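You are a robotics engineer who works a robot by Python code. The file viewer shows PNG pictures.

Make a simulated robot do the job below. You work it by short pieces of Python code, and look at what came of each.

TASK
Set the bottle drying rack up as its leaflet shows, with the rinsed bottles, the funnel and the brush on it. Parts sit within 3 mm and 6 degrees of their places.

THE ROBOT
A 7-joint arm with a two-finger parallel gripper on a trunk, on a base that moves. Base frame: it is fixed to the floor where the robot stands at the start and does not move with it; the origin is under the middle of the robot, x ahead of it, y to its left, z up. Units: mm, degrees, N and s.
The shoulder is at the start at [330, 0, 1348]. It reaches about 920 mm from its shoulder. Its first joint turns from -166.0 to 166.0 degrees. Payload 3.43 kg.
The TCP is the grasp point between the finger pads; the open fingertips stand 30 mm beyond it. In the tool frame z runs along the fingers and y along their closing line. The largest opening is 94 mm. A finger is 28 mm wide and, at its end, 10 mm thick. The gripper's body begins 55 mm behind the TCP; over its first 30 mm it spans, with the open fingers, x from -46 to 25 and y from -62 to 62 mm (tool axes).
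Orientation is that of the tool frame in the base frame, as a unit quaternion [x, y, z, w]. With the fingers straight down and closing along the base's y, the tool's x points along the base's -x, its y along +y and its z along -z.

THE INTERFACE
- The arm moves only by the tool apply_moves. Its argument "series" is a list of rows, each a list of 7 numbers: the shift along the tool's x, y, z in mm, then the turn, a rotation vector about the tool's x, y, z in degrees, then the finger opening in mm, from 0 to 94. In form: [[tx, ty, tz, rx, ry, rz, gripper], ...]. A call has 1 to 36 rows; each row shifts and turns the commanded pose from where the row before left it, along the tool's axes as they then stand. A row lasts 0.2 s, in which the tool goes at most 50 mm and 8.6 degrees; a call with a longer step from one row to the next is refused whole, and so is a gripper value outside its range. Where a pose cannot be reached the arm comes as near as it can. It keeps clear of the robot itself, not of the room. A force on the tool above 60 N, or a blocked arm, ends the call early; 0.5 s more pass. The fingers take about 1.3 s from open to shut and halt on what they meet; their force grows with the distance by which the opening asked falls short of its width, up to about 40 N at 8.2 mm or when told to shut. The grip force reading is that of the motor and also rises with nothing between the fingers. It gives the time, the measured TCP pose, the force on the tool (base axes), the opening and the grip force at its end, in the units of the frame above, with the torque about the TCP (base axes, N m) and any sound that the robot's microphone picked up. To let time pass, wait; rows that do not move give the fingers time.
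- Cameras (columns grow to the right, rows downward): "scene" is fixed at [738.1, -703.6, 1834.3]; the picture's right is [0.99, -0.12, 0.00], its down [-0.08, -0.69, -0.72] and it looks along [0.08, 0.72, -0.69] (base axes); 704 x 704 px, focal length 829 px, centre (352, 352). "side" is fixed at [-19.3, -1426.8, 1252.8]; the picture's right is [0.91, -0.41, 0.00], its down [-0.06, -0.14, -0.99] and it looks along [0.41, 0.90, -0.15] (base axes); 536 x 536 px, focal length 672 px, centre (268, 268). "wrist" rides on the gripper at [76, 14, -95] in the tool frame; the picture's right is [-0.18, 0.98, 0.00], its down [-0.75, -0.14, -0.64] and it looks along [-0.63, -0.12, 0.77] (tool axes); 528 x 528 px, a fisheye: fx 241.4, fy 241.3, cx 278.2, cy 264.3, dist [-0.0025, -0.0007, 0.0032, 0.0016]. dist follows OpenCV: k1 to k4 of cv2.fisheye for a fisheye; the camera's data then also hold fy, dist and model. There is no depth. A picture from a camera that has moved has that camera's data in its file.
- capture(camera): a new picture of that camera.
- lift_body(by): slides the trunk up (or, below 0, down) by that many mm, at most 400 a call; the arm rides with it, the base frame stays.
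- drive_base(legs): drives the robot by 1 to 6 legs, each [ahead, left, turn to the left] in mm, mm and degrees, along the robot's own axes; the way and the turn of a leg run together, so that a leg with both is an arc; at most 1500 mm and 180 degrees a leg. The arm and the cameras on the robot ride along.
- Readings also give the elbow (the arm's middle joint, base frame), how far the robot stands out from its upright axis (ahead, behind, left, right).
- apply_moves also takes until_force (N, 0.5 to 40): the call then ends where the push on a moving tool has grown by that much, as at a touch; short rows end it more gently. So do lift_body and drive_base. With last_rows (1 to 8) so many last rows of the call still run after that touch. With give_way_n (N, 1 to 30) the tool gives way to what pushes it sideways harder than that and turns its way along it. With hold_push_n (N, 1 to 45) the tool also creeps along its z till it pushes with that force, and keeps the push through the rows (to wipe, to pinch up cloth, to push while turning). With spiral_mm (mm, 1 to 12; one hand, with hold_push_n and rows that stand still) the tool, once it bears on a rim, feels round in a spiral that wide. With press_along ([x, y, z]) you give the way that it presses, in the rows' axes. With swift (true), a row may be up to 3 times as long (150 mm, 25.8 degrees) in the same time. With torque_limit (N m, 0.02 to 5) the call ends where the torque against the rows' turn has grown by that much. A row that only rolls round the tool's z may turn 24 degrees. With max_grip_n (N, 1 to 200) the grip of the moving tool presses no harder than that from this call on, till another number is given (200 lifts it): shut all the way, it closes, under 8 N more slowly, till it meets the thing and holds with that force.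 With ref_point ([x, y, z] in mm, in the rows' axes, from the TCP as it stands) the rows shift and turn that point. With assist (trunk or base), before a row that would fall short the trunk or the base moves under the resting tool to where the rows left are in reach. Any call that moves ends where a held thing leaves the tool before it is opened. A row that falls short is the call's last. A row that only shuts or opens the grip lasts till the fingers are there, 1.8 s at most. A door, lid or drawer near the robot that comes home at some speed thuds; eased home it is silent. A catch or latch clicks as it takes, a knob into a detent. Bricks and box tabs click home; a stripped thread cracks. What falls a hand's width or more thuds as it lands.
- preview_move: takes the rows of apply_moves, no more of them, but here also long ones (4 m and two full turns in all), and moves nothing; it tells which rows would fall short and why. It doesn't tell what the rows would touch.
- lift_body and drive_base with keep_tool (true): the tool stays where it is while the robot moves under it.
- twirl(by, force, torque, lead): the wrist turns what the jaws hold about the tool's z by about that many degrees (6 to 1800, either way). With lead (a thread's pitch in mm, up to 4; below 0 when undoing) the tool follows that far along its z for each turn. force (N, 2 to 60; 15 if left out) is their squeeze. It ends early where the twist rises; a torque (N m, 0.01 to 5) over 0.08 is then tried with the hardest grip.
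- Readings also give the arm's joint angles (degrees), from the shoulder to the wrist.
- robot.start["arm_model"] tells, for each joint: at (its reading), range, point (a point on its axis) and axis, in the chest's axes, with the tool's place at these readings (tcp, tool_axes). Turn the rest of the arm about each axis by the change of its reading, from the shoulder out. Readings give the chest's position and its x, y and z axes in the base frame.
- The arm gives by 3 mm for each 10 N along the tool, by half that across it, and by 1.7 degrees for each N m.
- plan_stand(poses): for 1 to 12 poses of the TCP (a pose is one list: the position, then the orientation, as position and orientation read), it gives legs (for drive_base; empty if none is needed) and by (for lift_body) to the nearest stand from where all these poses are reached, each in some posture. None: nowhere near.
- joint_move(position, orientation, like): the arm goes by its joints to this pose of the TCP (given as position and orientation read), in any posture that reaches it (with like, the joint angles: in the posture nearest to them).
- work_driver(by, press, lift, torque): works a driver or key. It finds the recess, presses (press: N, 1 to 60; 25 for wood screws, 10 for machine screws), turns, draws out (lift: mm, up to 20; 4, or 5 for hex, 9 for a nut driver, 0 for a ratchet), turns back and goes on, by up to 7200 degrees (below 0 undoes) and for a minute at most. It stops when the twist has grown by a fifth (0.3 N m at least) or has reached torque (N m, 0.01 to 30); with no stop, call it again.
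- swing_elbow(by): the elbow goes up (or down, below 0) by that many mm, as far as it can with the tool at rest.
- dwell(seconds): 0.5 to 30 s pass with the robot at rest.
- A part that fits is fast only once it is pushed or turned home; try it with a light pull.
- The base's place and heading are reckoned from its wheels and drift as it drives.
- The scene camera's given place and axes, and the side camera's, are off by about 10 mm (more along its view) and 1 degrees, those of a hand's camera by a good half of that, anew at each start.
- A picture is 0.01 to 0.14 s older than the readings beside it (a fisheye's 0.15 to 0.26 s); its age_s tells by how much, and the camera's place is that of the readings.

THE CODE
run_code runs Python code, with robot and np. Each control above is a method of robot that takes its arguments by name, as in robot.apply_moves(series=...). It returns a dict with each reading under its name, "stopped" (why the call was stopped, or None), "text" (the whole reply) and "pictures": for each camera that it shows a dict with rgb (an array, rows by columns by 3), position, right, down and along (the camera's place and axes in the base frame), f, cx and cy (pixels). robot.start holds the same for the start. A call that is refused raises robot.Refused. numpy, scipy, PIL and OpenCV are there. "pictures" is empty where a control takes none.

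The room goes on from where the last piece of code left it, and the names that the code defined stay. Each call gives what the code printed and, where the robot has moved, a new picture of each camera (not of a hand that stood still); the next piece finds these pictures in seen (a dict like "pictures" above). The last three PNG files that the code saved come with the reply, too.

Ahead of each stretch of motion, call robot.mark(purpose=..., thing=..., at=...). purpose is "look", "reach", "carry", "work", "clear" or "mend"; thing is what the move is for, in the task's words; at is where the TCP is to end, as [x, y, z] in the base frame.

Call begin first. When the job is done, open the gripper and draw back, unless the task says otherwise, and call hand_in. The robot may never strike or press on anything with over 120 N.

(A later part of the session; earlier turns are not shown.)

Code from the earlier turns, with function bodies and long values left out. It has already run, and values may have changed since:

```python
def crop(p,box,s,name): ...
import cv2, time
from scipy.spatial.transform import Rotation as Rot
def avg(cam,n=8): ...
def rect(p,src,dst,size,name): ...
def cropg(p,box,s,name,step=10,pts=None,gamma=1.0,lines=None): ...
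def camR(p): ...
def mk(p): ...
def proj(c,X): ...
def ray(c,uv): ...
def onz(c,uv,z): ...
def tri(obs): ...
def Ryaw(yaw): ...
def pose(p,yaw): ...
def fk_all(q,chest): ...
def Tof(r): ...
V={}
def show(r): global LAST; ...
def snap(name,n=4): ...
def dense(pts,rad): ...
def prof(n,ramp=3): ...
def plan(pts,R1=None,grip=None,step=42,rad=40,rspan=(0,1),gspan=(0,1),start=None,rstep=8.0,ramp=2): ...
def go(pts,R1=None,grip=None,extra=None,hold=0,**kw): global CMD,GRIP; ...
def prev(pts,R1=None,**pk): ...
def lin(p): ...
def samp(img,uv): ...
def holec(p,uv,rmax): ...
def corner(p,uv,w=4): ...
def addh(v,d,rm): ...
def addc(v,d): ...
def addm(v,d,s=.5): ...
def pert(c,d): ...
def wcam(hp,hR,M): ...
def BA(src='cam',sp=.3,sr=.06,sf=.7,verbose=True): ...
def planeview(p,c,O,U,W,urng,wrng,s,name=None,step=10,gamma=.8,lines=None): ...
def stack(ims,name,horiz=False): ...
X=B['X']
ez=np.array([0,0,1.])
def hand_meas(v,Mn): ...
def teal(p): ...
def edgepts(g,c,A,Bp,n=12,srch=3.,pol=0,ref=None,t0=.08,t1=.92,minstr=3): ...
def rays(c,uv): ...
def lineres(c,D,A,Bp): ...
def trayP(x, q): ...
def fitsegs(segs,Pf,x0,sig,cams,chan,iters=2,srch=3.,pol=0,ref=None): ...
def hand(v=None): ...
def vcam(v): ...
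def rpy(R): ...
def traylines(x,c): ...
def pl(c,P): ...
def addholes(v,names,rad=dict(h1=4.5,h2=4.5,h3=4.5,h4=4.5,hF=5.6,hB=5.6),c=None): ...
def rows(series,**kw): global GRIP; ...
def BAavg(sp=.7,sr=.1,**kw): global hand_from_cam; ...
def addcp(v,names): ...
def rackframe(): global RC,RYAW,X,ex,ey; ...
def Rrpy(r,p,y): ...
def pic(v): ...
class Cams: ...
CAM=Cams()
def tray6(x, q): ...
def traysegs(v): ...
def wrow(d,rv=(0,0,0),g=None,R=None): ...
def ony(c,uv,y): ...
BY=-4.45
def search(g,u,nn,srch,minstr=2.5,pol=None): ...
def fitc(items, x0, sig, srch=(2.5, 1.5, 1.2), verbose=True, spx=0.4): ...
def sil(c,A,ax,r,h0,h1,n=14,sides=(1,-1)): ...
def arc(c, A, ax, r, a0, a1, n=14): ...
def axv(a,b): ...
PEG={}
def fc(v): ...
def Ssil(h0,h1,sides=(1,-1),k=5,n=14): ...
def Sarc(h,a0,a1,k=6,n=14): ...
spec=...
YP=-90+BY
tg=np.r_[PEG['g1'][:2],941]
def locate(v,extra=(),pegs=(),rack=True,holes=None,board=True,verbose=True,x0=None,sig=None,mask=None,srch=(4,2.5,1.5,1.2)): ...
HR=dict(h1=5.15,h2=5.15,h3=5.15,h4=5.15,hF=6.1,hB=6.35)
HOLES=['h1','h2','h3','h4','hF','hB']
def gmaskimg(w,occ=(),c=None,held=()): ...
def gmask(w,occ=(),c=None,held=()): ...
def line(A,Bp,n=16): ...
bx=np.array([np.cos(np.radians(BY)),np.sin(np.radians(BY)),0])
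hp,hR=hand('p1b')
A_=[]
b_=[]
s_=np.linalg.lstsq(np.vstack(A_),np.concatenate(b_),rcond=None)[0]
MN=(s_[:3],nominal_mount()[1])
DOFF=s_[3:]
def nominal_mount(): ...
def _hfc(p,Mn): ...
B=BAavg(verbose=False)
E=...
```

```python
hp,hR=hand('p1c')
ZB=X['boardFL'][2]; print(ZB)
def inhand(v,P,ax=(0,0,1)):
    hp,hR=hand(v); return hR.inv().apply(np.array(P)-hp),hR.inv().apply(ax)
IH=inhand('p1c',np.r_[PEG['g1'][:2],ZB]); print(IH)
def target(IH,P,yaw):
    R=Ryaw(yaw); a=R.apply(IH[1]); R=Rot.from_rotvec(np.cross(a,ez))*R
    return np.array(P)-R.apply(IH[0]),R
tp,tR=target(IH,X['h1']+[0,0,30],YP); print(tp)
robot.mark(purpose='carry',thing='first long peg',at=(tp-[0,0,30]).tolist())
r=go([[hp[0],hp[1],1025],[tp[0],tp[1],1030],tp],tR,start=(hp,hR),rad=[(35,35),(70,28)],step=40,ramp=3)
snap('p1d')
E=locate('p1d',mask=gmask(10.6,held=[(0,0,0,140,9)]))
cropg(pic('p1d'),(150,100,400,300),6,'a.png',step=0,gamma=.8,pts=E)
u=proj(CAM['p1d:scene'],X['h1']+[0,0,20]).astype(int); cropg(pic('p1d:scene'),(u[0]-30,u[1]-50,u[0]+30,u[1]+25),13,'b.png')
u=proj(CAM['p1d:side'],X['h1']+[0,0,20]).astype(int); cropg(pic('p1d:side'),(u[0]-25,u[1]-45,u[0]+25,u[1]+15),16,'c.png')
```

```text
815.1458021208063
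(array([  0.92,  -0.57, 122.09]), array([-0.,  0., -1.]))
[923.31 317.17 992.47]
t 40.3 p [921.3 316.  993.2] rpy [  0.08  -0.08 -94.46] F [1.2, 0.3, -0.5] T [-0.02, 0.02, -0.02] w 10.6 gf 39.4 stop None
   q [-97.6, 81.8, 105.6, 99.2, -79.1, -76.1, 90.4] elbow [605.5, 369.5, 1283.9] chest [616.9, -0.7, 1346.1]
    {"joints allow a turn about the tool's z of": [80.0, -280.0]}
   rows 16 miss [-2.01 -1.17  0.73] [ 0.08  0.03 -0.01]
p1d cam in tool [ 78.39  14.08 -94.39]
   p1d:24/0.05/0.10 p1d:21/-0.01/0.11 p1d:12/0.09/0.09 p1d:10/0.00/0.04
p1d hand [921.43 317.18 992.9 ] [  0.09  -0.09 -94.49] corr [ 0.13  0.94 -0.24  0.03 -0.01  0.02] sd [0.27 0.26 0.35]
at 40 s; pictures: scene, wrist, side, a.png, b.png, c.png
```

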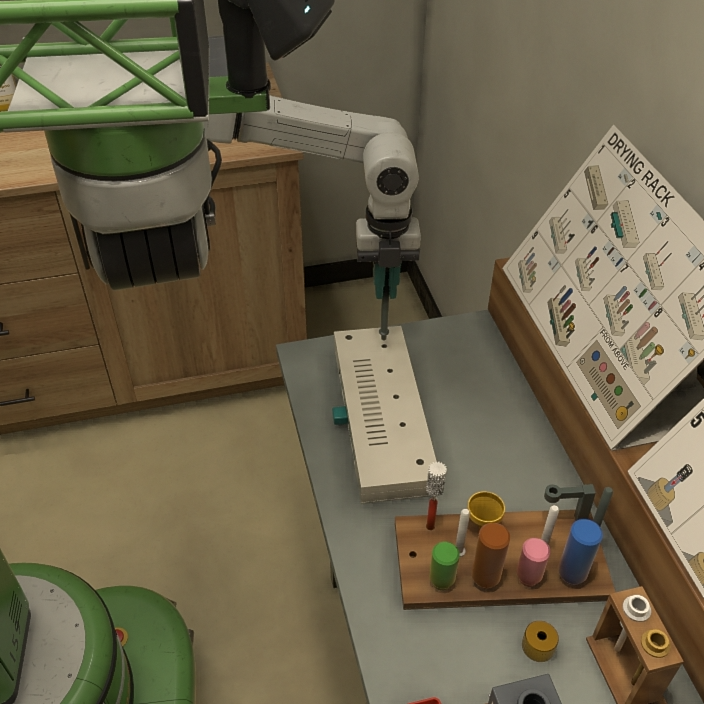

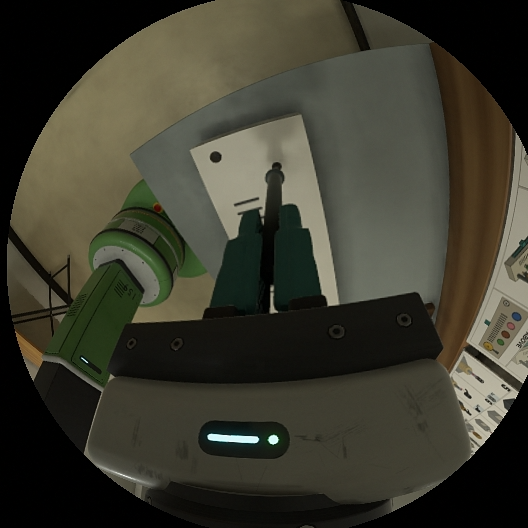

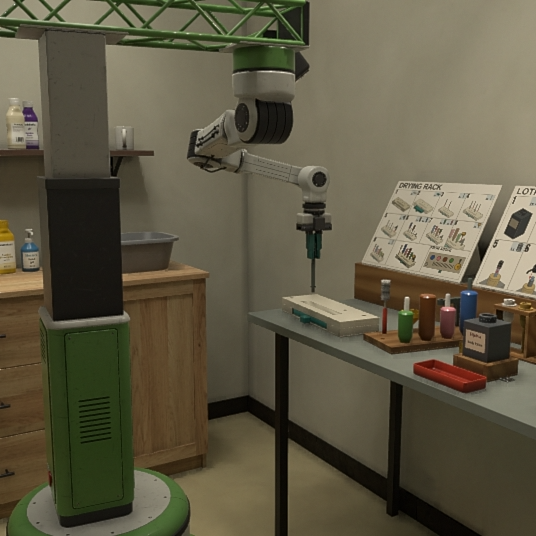

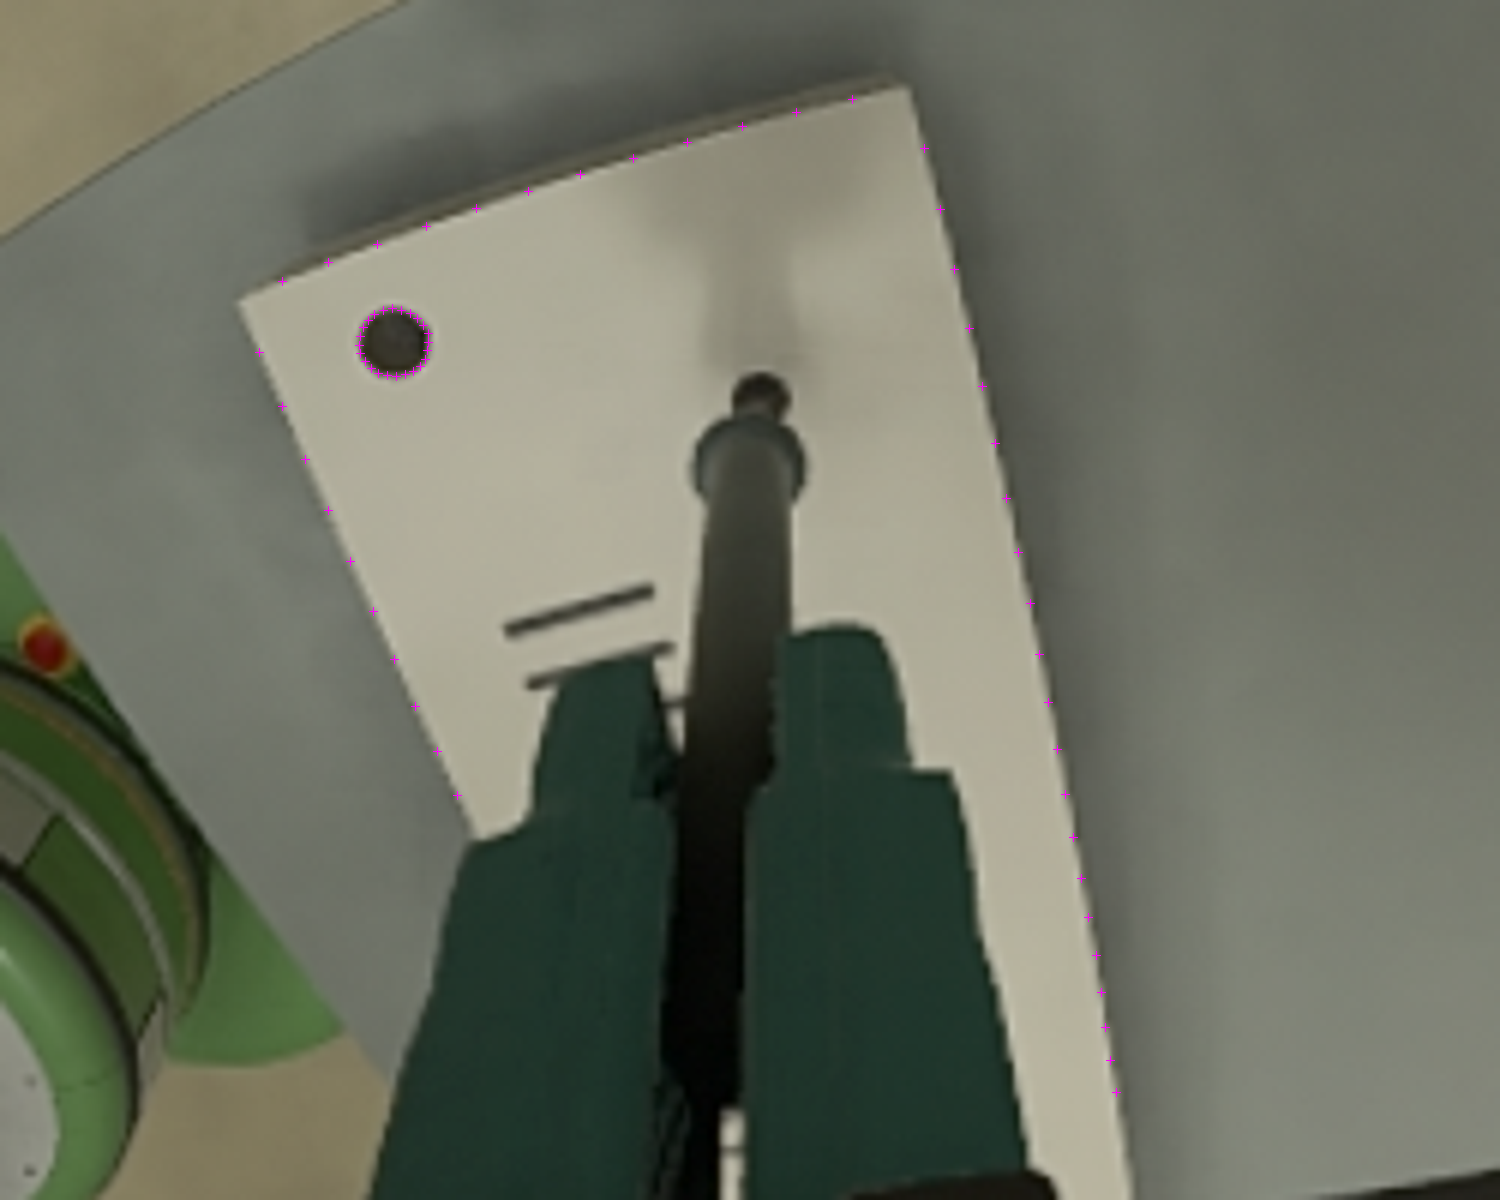

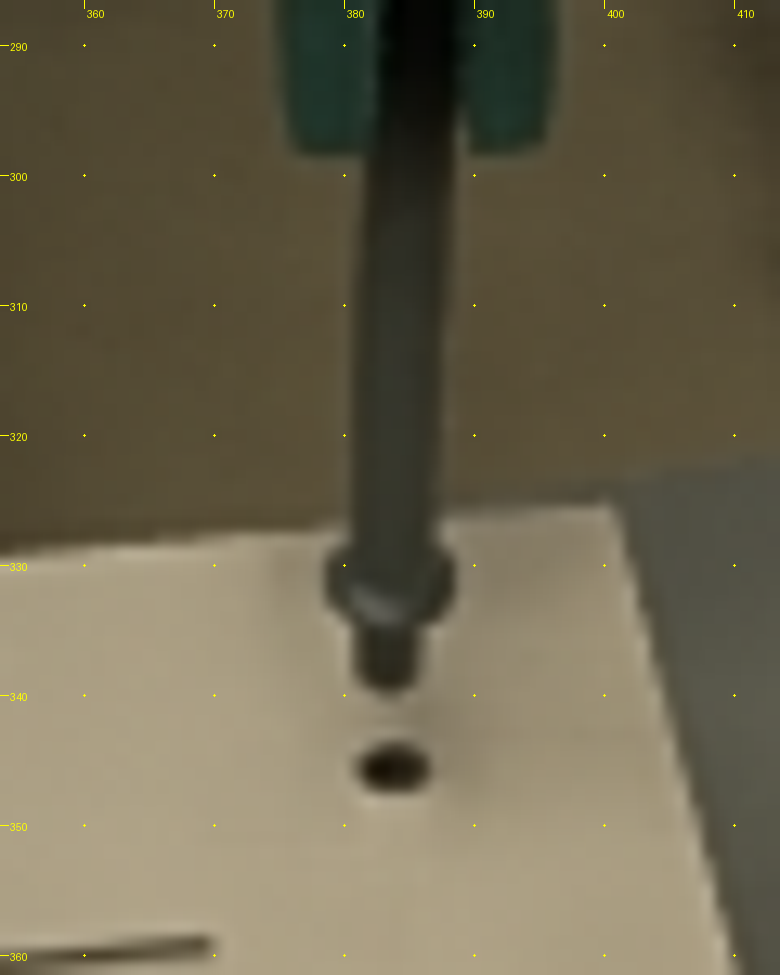

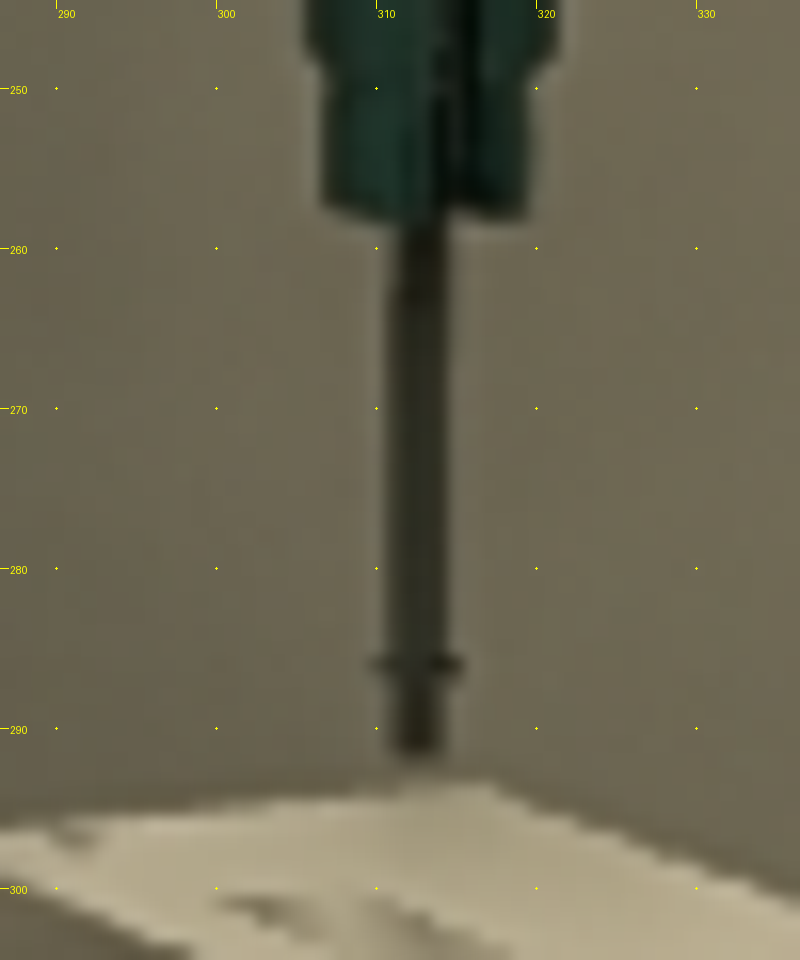

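```python
def heldpeg(v,IH,L=85,usescene=True):
    hp,hR=hand(v); P=hp+hR.apply(IH[0]); a=hR.apply(IH[1]); t=np.degrees(a[:2]/a[2])
    m=dict(mask=gmask(V[v]['w']))
    it=[(v,fc(v),Ssil(25,L),m),(v,fc(v),Sarc(1,35,120)),(v,fc(v),Sarc(1,-120,-35))]
    x,sd,E=fitc(it,[*P,*t,5.9,8.9],[2,2,.1,.15,.15,.3,.15]); print('  wrist only',x,sd[:3],'vs rigid',x[:3]-P)
    xw=x
    if usescene:
        s=v+':scene'; d=v+':side'
        it+=[(s,fc(s),Ssil(15,L)),(s,fc(s),Sarc(1,40,110,n=6)),(s,fc(s),Sarc(1,-110,-40,n=6)),(d,fc(d),Ssil(10,L))]
        x,sd,E=fitc(it,[*P,*t,5.9,8.9],[2,2,1,.5,.5,.3,.15]); print('  all',x,sd[:3],'vs rigid',x[:3]-P)
    return xw,x
xw,xa=heldpeg('p1d',IH)
def tip(x,l=14): return x[:3]-axv(x[3],x[4])*l
print('tip-hole',tip(xw)-X['h1'],tip(xa)-X['h1'])
x,sd,E=fitc([('p1d',fc('p1d'),lambda x,c:arc(c,np.r_[x[:2],X['h1'][2]],ez,5.15,-100,100,20))],X['h1'][:2],[1,1]); print('hole seen',x-X['h1'][:2])
```

```text
p1d:17/-0.00/0.12 p1d:14/-0.05/0.15 p1d:14/-0.01/0.12
  wrist only [920.99 316.88 870.81   0.05  -0.07   5.94   9.01] [0.09 0.17 0.1 ] vs rigid [-0.13 -1.06  0.  ]
   p1d:18/-0.07/0.22 p1d:14/-0.09/0.16 p1d:14/0.03/0.12 p1d:scene:26/0.09/0.29 p1d:scene:6/-0.09/0.12 p1d:scene:6/0.33/0.12 p1d:side:28/0.13/0.22
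  all [921.26 317.63 872.9    0.28   0.17   5.86   8.9 ] [0.09 0.17 0.39] vs rigid [ 0.15 -0.3   2.09]
tip-hole [-2.07 -0.89 16.43] [-1.85 -0.19 18.52]
   p1d:20/0.03/0.05
hole seen [-0.07  0.16]
at 40 s; pictures: none, as the robot has not moved
```

```python
def heldpeg(v,IH,hole,L=85,usescene=True):
    hp,hR=hand(v); P=hp+hR.apply(IH[0]); a=hR.apply(IH[1]); t=np.degrees(a[:2]/a[2])
    m=dict(mask=gmask(V[v]['w'])); h=2.3
    it=[(v,fc(v),Ssil(25,L),m),(v,fc(v),Sarc(h,35,120)),(v,fc(v),Sarc(h,-120,-35))]
    print('  rigid tip-hole',tip([*P,*t]*np.ones(5))-X[hole],'tilt',t)
    x,sd,E=fitc(it,[*P,*t,5.9,8.9],[2,2,.1,.15,.15,.3,.15]); print('  wrist tip-hole',tip(x)-X[hole],x[3:])
    xw=x
    if usescene:
        s=v+':scene'; d=v+':side'
        it+=[(s,fc(s),Ssil(15,L)),(s,fc(s),Sarc(h,40,110,n=6)),(s,fc(s),Sarc(h,-110,-40,n=6)),(d,fc(d),Ssil(10,L,n=6))]
        x,sd,E=fitc(it,[*P,*t,5.9,8.9],[2,2,.7,.2,.2,.3,.15]); print('  all   tip-hole',tip(x)-X[hole],x[3:])
    return (tip(xw)+tip(x))/2-X[hole]
r=rows([wrow([1.5,.3,-6]),wrow([.45,.05,-6.5])])
snap('p1e'); E=locate('p1e',mask=gmask(10.6,held=[(0,0,0,140,9)])); off=heldpeg('p1e',IH,'h1'); print(off)
```

```text
t 41.1 p [923.9 317.5 982.4] rpy [  0.08  -0.08 -94.62] F [0.5, -0.5, 0.1] T [-0.01, -0.01, 0.02] w 10.6 gf 39.8 stop None
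   q [-97.0, 80.6, 106.2, 98.0, -78.1, -75.4, 90.6] elbow [609.1, 364.3, 1277.0] chest [616.9, -0.7, 1346.1]
    {"joints allow a turn about the tool's z of": [80.0, -280.0]}
p1e cam in tool [ 76.67  13.1  -94.38]
   p1e:24/0.02/0.10 p1e:20/-0.02/0.12 p1e:12/0.08/0.09 p1e:9/-0.06/0.08
p1e hand [924.23 316.65 981.57] [  0.15  -0.06 -94.52] corr [ 0.7  -0.38 -0.65 -0.02 -0.04  0.05] sd [0.26 0.24 0.34]
  rigid tip-hole [ 1.02 -0.29  5.1 ] tilt [-0.04 -0.1 ]
   p1e:18/-0.00/0.12 p1e:13/-0.05/0.16 p1e:14/0.00/0.11
  wrist tip-hole [ 1.03 -0.91  5.1 ] [-0.02 -0.1   5.9   8.97]
   p1e:18/-0.05/0.19 p1e:13/-0.14/0.18 p1e:14/0.08/0.12 p1e:scene:25/0.13/0.38 p1e:scene:6/-0.21/0.11 p1e:scene:6/0.33/0.11 p1e:side:12/0.15/0.25
  all   tip-hole [ 1.19 -0.58  5.82] [ 0.07 -0.05  5.87  8.91]
[ 1.11 -0.75  5.46]
at 41 s; pictures: scene, wrist, side
```

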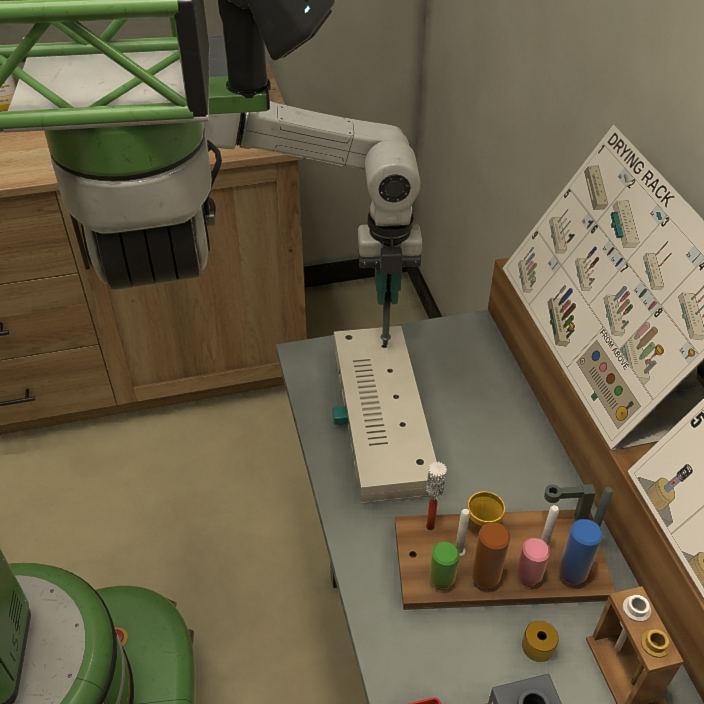

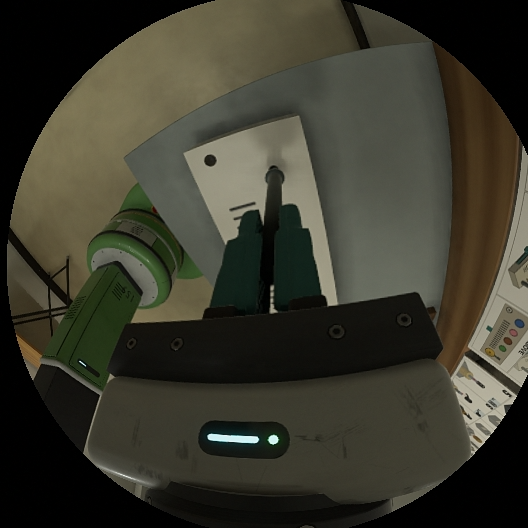

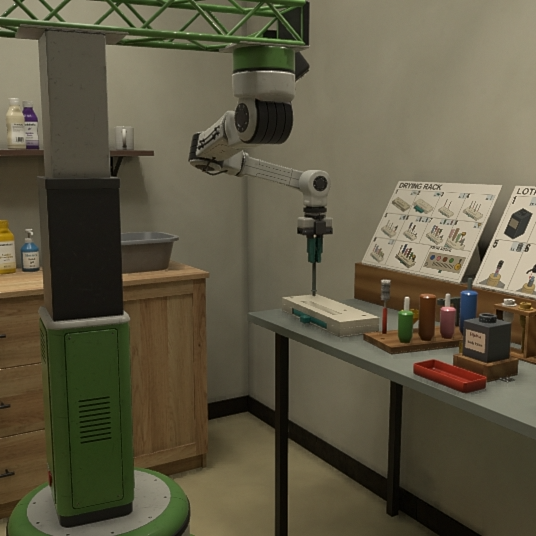

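```python
robot.mark(purpose='work',thing='first long peg into its hole',at=(tp-[0,0,30]).tolist())
r=rows([wrow([-.9,.65,-2])]+[wrow([0,0,-2.5])]*9,until_force=12)
snap('p1f'); E=locate('p1f',mask=gmask(10.6,held=[(0,0,0,140,9)])); off=heldpeg('p1f',IH,'h1'); print(off)
u=proj(CAM['p1d:scene'],X['h1']+[0,0,20]).astype(int); cropg(pic('p1f:scene'),(u[0]-30,u[1]-30,u[0]+30,u[1]+25),13,'b.png')
```

```text
t 42.9 p [923.8 318.4 975.5] rpy [  0.08  -0.08 -94.46] F [-0.3, 0.0, 2.2] T [0.01, 0.03, 0.01] w 10.6 gf 40.1 stop stopped in row 7: the force on the tool changed by as much as was asked; the commanded pose now lies on the row's line, as far along as the tool got
   q [-96.9, 80.0, 106.4, 97.2, -77.7, -75.2, 91.2] elbow [610.3, 368.8, 1274.5] chest [616.9, -0.7, 1346.0]
    {"joints allow a turn about the tool's z of": [80.0, -280.0], 'stopped in row 7': "the force on the tool changed by as much as was asked; the commanded pose now lies on the row's line, as far along as the tool got"}
p1f cam in tool [ 76.37  13.93 -94.98]
   p1f:24/0.06/0.10 p1f:19/-0.03/0.13 p1f:12/0.09/0.08 p1f:9/0.01/0.06
p1f hand [924.41 318.72 974.8 ] [  0.13  -0.02 -94.49] corr [ 0.7   0.96 -0.83  0.03 -0.03 -0.  ] sd [0.25 0.23 0.32]
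  rigid tip-hole [ 1.16  1.86 -1.66] tilt [-0.02 -0.13]
   p1f:18/0.00/0.12 p1f:14/-0.04/0.13 p1f:14/-0.01/0.12
  wrist tip-hole [ 1.16  1.19 -1.66] [-0.   -0.13  5.9   8.98]
   p1f:18/-0.06/0.17 p1f:14/-0.09/0.15 p1f:14/0.06/0.12 p1f:scene:26/0.14/0.31 p1f:scene:6/-0.10/0.13 p1f:scene:6/0.17/0.11 p1f:side:12/0.13/0.35
  all   tip-hole [ 1.33  1.63 -0.57] [ 0.08 -0.11  5.85  8.92]
[ 1.24  1.41 -1.12]
at 43 s; pictures: scene, wrist, side, b.png
```

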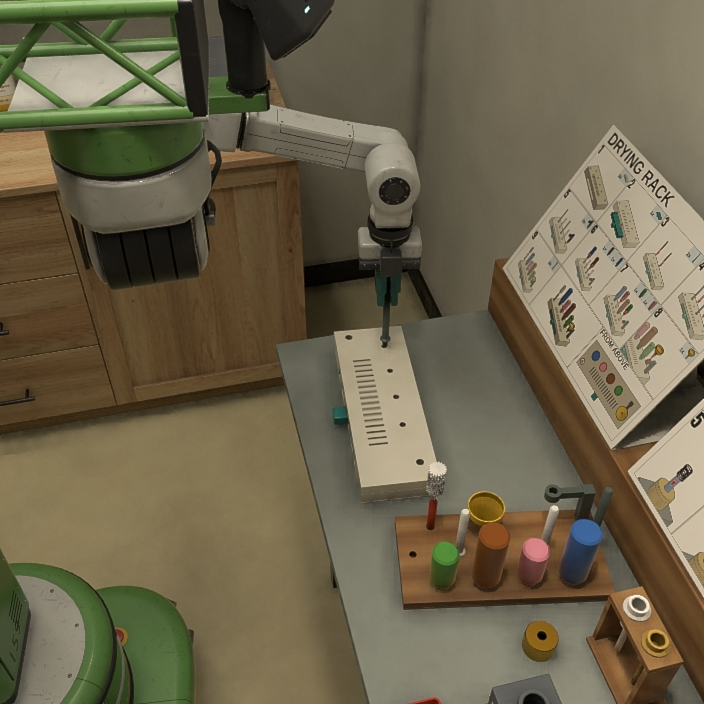

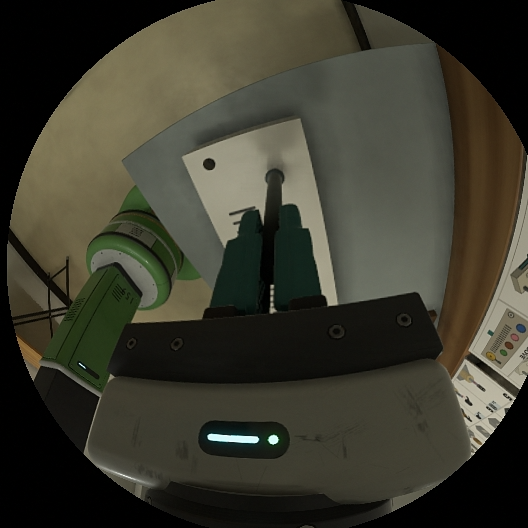

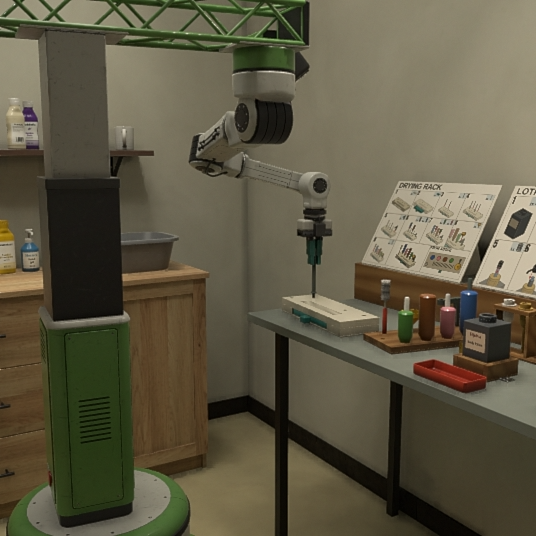

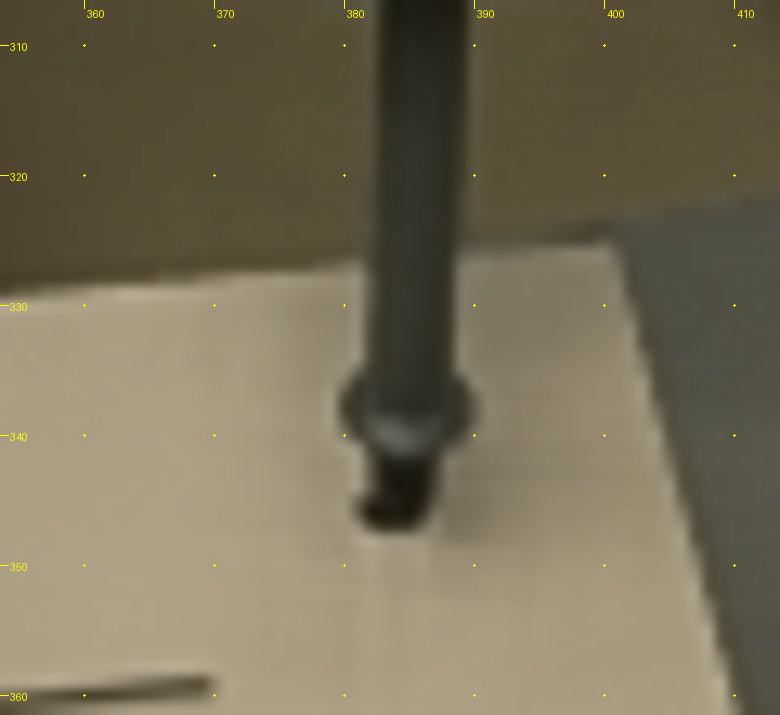

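```python
r=rows([wrow([-.5,-.55,0])]*3+[wrow([0,0,0])]*7,hold_push_n=5)
snap('p1g'); E=locate('p1g',mask=gmask(10.6,held=[(0,0,0,140,9)])); off=heldpeg('p1g',IH,'h1'); print(off)
```

```text
t 45.1 p [921.7 317.4 970.1] rpy [  0.41  -0.23 -94.46] F [1.8, -1.1, 3.2] T [-0.09, -0.17, -0.01] w 10.6 gf 40.1 stop None
   q [-97.5, 79.4, 106.8, 97.4, -77.1, -74.6, 91.3] elbow [608.6, 362.5, 1265.9] chest [616.8, -0.8, 1346.1]
    {'mean force': [1.04, -0.15, 1.89], "joints allow a turn about the tool's z of": [80.0, -280.0]}
p1g cam in tool [ 76.76  13.64 -95.91]
   p1g:24/0.03/0.09 p1g:19/-0.04/0.12 p1g:12/0.08/0.08 p1g:9/0.01/0.07
p1g hand [922.05 317.57 969.62] [  0.46  -0.18 -94.49] corr [ 0.54  0.6  -1.07  0.01 -0.03 -0.03] sd [0.24 0.22 0.31]
  rigid tip-hole [-0.47  0.28 -6.85] tilt [-0.33  0.05]
   p1g:18/0.00/0.11 p1g:14/-0.03/0.18 p1g:14/-0.03/0.14
  wrist tip-hole [-0.32 -0.38 -6.85] [-0.37  0.07  5.87  8.98]
   p1g:18/-0.06/0.18 p1g:14/-0.07/0.19 p1g:14/0.03/0.14 p1g:scene:26/0.08/0.25 p1g:scene:6/-0.15/0.08 p1g:scene:6/0.15/0.15 p1g:side:12/0.16/0.15
  all   tip-hole [-0.19 -0.04 -6.06] [-0.29  0.12  5.82  8.93]
[-0.25 -0.21 -6.45]
at 45 s; pictures: scene, wrist, side
```

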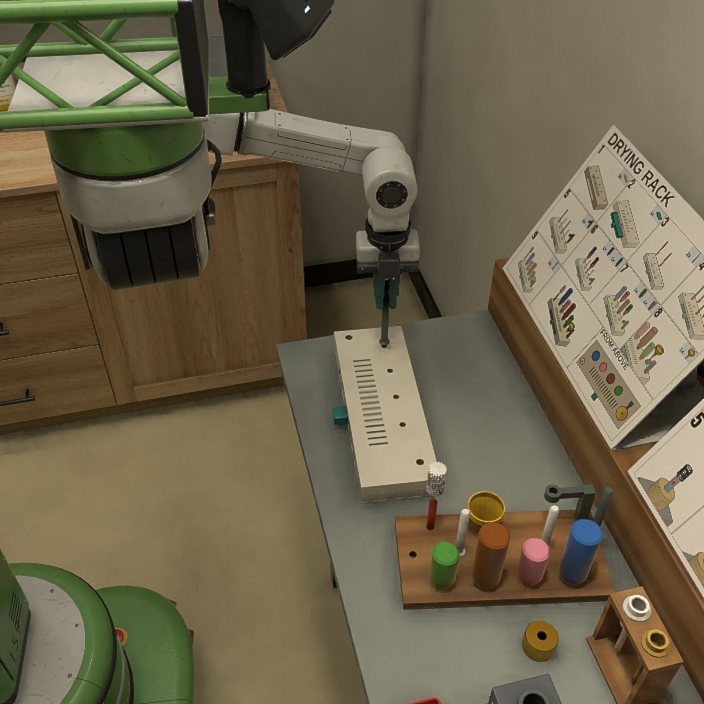

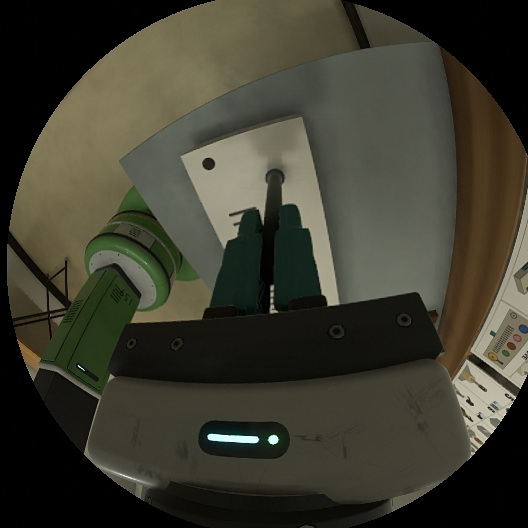

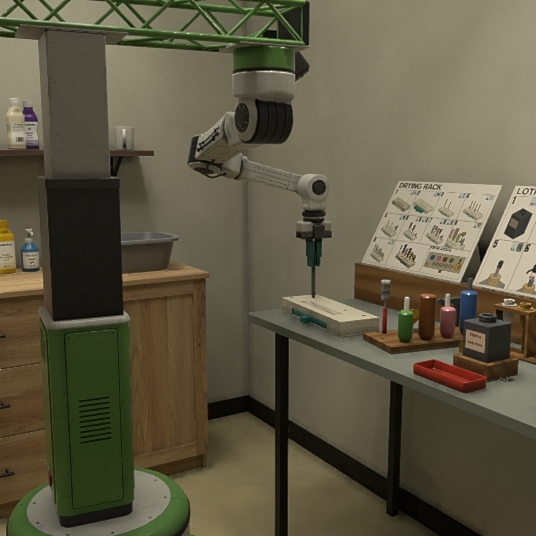

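```python
r=rows([wrow([.9,0,-2.5])]+[wrow([0,0,-2.5])]*2+[wrow([0,0,-1.5])]*7,until_force=20)
snap('p1h'); E=locate('p1h',mask=gmask(10.6,held=[(0,0,0,140,9)])); off=heldpeg('p1h',IH,'h1'); print(off)
u=proj(CAM['p1d:scene'],X['h1']+[0,0,20]).astype(int); cropg(pic('p1h:scene'),(u[0]-30,u[1]-30,u[0]+30,u[1]+25),13,'b.png')
```

```text
t 48.0 p [921.8 317.9 961. ] rpy [ -0.23  -0.25 -94.78] F [0.5, -0.2, 0.9] T [0.02, -0.03, -0.04] w 10.6 gf 40.4 stop stopped in row 10: the force on the tool changed by as much as was asked; the commanded pose now lies on the row's line, as far along as the tool got
   q [-96.9, 78.4, 107.3, 96.1, -76.3, -74.5, 91.6] elbow [608.8, 361.2, 1263.4] chest [616.9, -0.7, 1345.9]
    {"joints allow a turn about the tool's z of": [80.0, -290.0], 'heard': 'snap', 'stopped in row 10': "the force on the tool changed by as much as was asked; the commanded pose now lies on the row's line, as far along as the tool got"}
p1h cam in tool [ 75.45  13.95 -92.59]
   p1h:24/-0.00/0.10 p1h:18/-0.01/0.12 p1h:12/0.09/0.04 p1h:9/-0.03/0.08
p1h hand [923.45 317.61 958.85] [ -0.06  -0.24 -94.63] corr [ 1.44  0.96 -1.14  0.03 -0.06  0.05] sd [0.22 0.21 0.29]
  rigid tip-hole [ -0.29   0.27 -17.62] tilt [0.18 0.08]
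   p1h:18/0.00/0.11 p1h:14/-0.05/0.18 p1h:14/-0.01/0.17
  wrist tip-hole [ -0.28  -0.34 -17.62] [0.2  0.07 5.89 9.  ]
   p1h:18/-0.06/0.15 p1h:14/-0.09/0.20 p1h:14/0.02/0.17 p1h:scene:27/0.11/0.26 p1h:scene:6/0.02/0.10 p1h:scene:6/0.16/0.12 p1h:side:12/0.18/0.31
  all   tip-hole [ -0.1    0.18 -16.37] [0.29 0.1  5.82 8.92]
[ -0.19  -0.08 -17.  ]
at 48 s; pictures: scene, wrist, side, b.png
```

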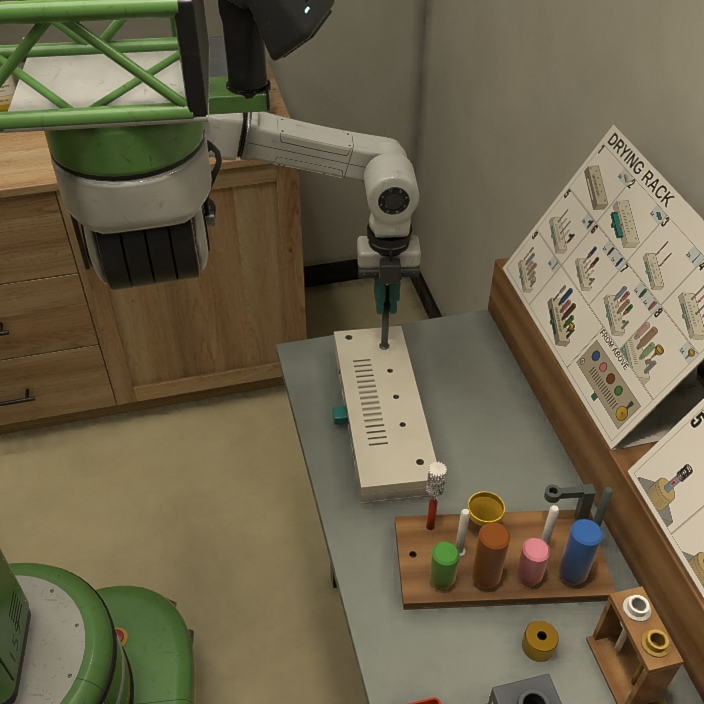

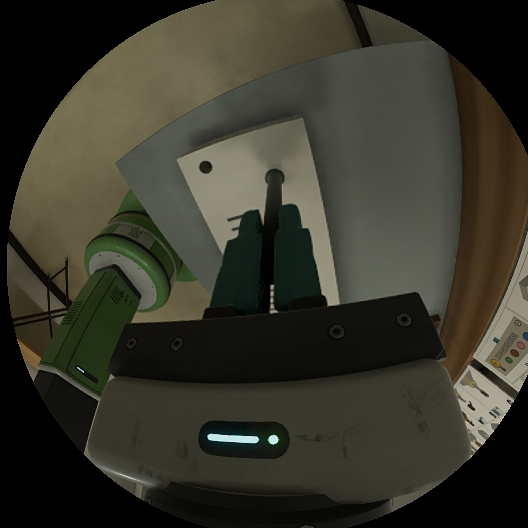

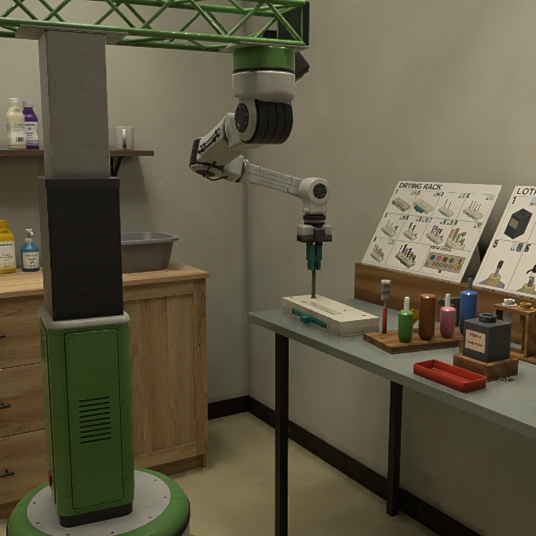

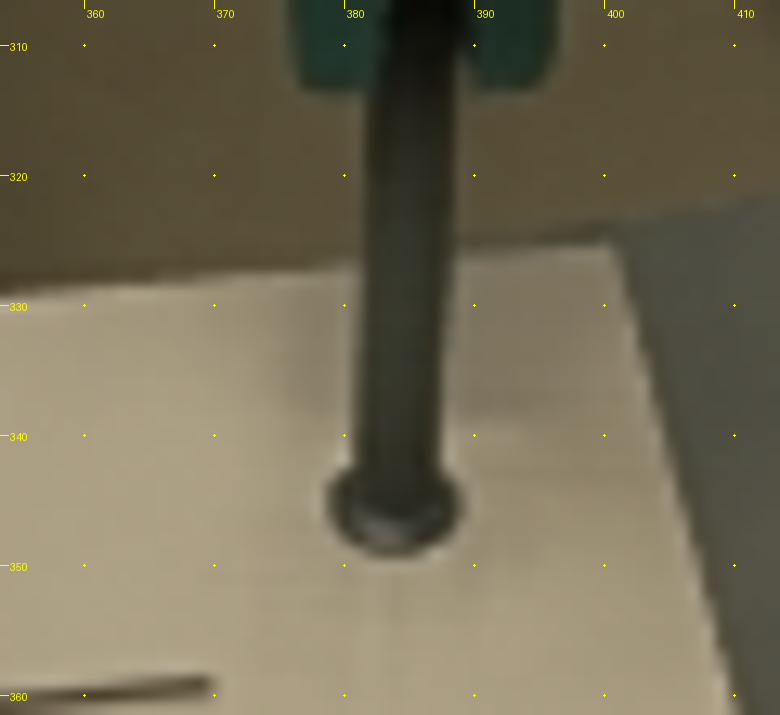

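```python
r=rows([wrow([0,0,1.0])]*2+[wrow([0,0,0])]*3)
```

```text
t 49.1 p [921.8 318.  961. ] rpy [ -0.15  -0.33 -94.78] F [-0.2, 0.7, -5.6] T [-0.05, -0.01, 0.0] w 10.6 gf 40.2 stop None
   q [-96.9, 78.3, 107.3, 96.1, -76.3, -74.6, 91.7] elbow [608.8, 361.2, 1263.4] chest [617.0, -0.6, 1346.0]
    {'mean force': [-0.05, -0.45, -4.84], "joints allow a turn about the tool's z of": [80.0, -290.0]}
at 49 s; pictures: scene, wrist, side
```

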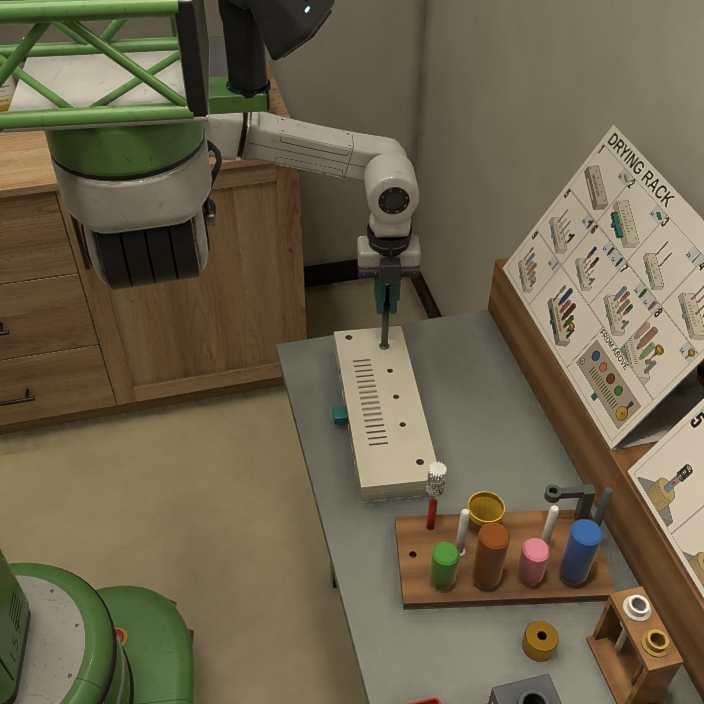

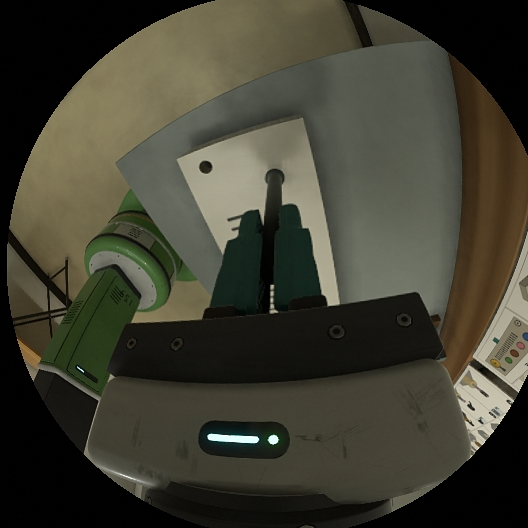

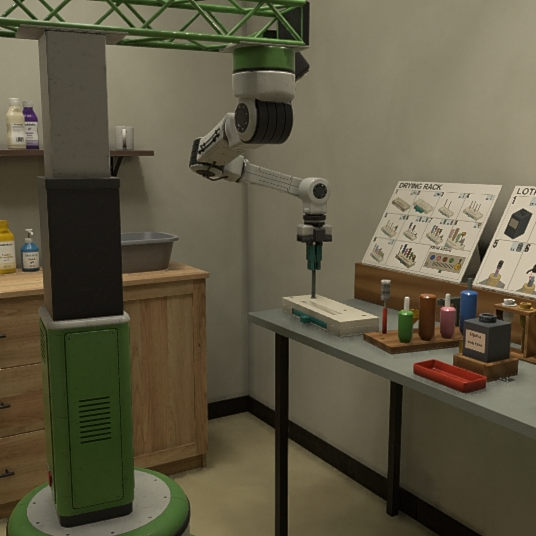

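```python
hp,hR=hand('p1h'); hp=hp+[0,0,2]
robot.mark(purpose='clear',thing='first long peg',at=[hp[0],hp[1],1020])
r=rows([wrow([0,0,0],g=28)])
q=PEG['g2']
robot.mark(purpose='reach',thing='second long peg',at=[q[0],q[1],940])
r=go([[hp[0],hp[1],1040],[q[0],q[1],1035],[q[0],q[1],994]],Ryaw(YP),grip=28,start=(hp,hR),rad=[(28,50),(60,30)],step=46,ramp=2)
snap('p2a'); c=vcam('p2a')
cropg(pic('p2a'),(60,0,528,330),3.2,'a.png',step=20,gamma=.8,pts=[proj(c,X[n]) for n in X])
```

```text
t 50.3 p [922.2 318.3 960.7] rpy [ -0.31  -0.34 -94.78] F [0.1, -0.2, 0.4] T [-0.04, -0.02, -0.02] w 27.7 gf 0.1 stop None
   q [-96.8, 78.3, 107.3, 95.9, -76.4, -74.6, 91.7] elbow [612.5, 360.8, 1261.7] chest [616.9, -0.7, 1346.1]
    {'mean force': [-0.2, -0.18, 0.14], "joints allow a turn about the tool's z of": [80.0, -290.0]}
t 53.8 p [1152.6  -99.1  993.4] rpy [  0.07   0.25 -94.62] F [0.6, -1.3, 0.2] T [-0.03, 0.0, 0.0] w 27.7 gf 0.0 stop None
   q [-31.1, 73.6, 91.6, 75.0, -74.2, -84.3, 49.6] elbow [940.5, 153.8, 1241.3] chest [617.0, -0.9, 1345.8]
    {"joints allow a turn about the tool's z of": [120.0, -230.0]}
   rows 15 miss [-1.56  0.12 -0.6 ] [ 0.24 -0.09 -0.17]
p2a cam in tool [ 76.4   13.14 -94.06]
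at 54 s; pictures: scene, wrist, side, a.png
```

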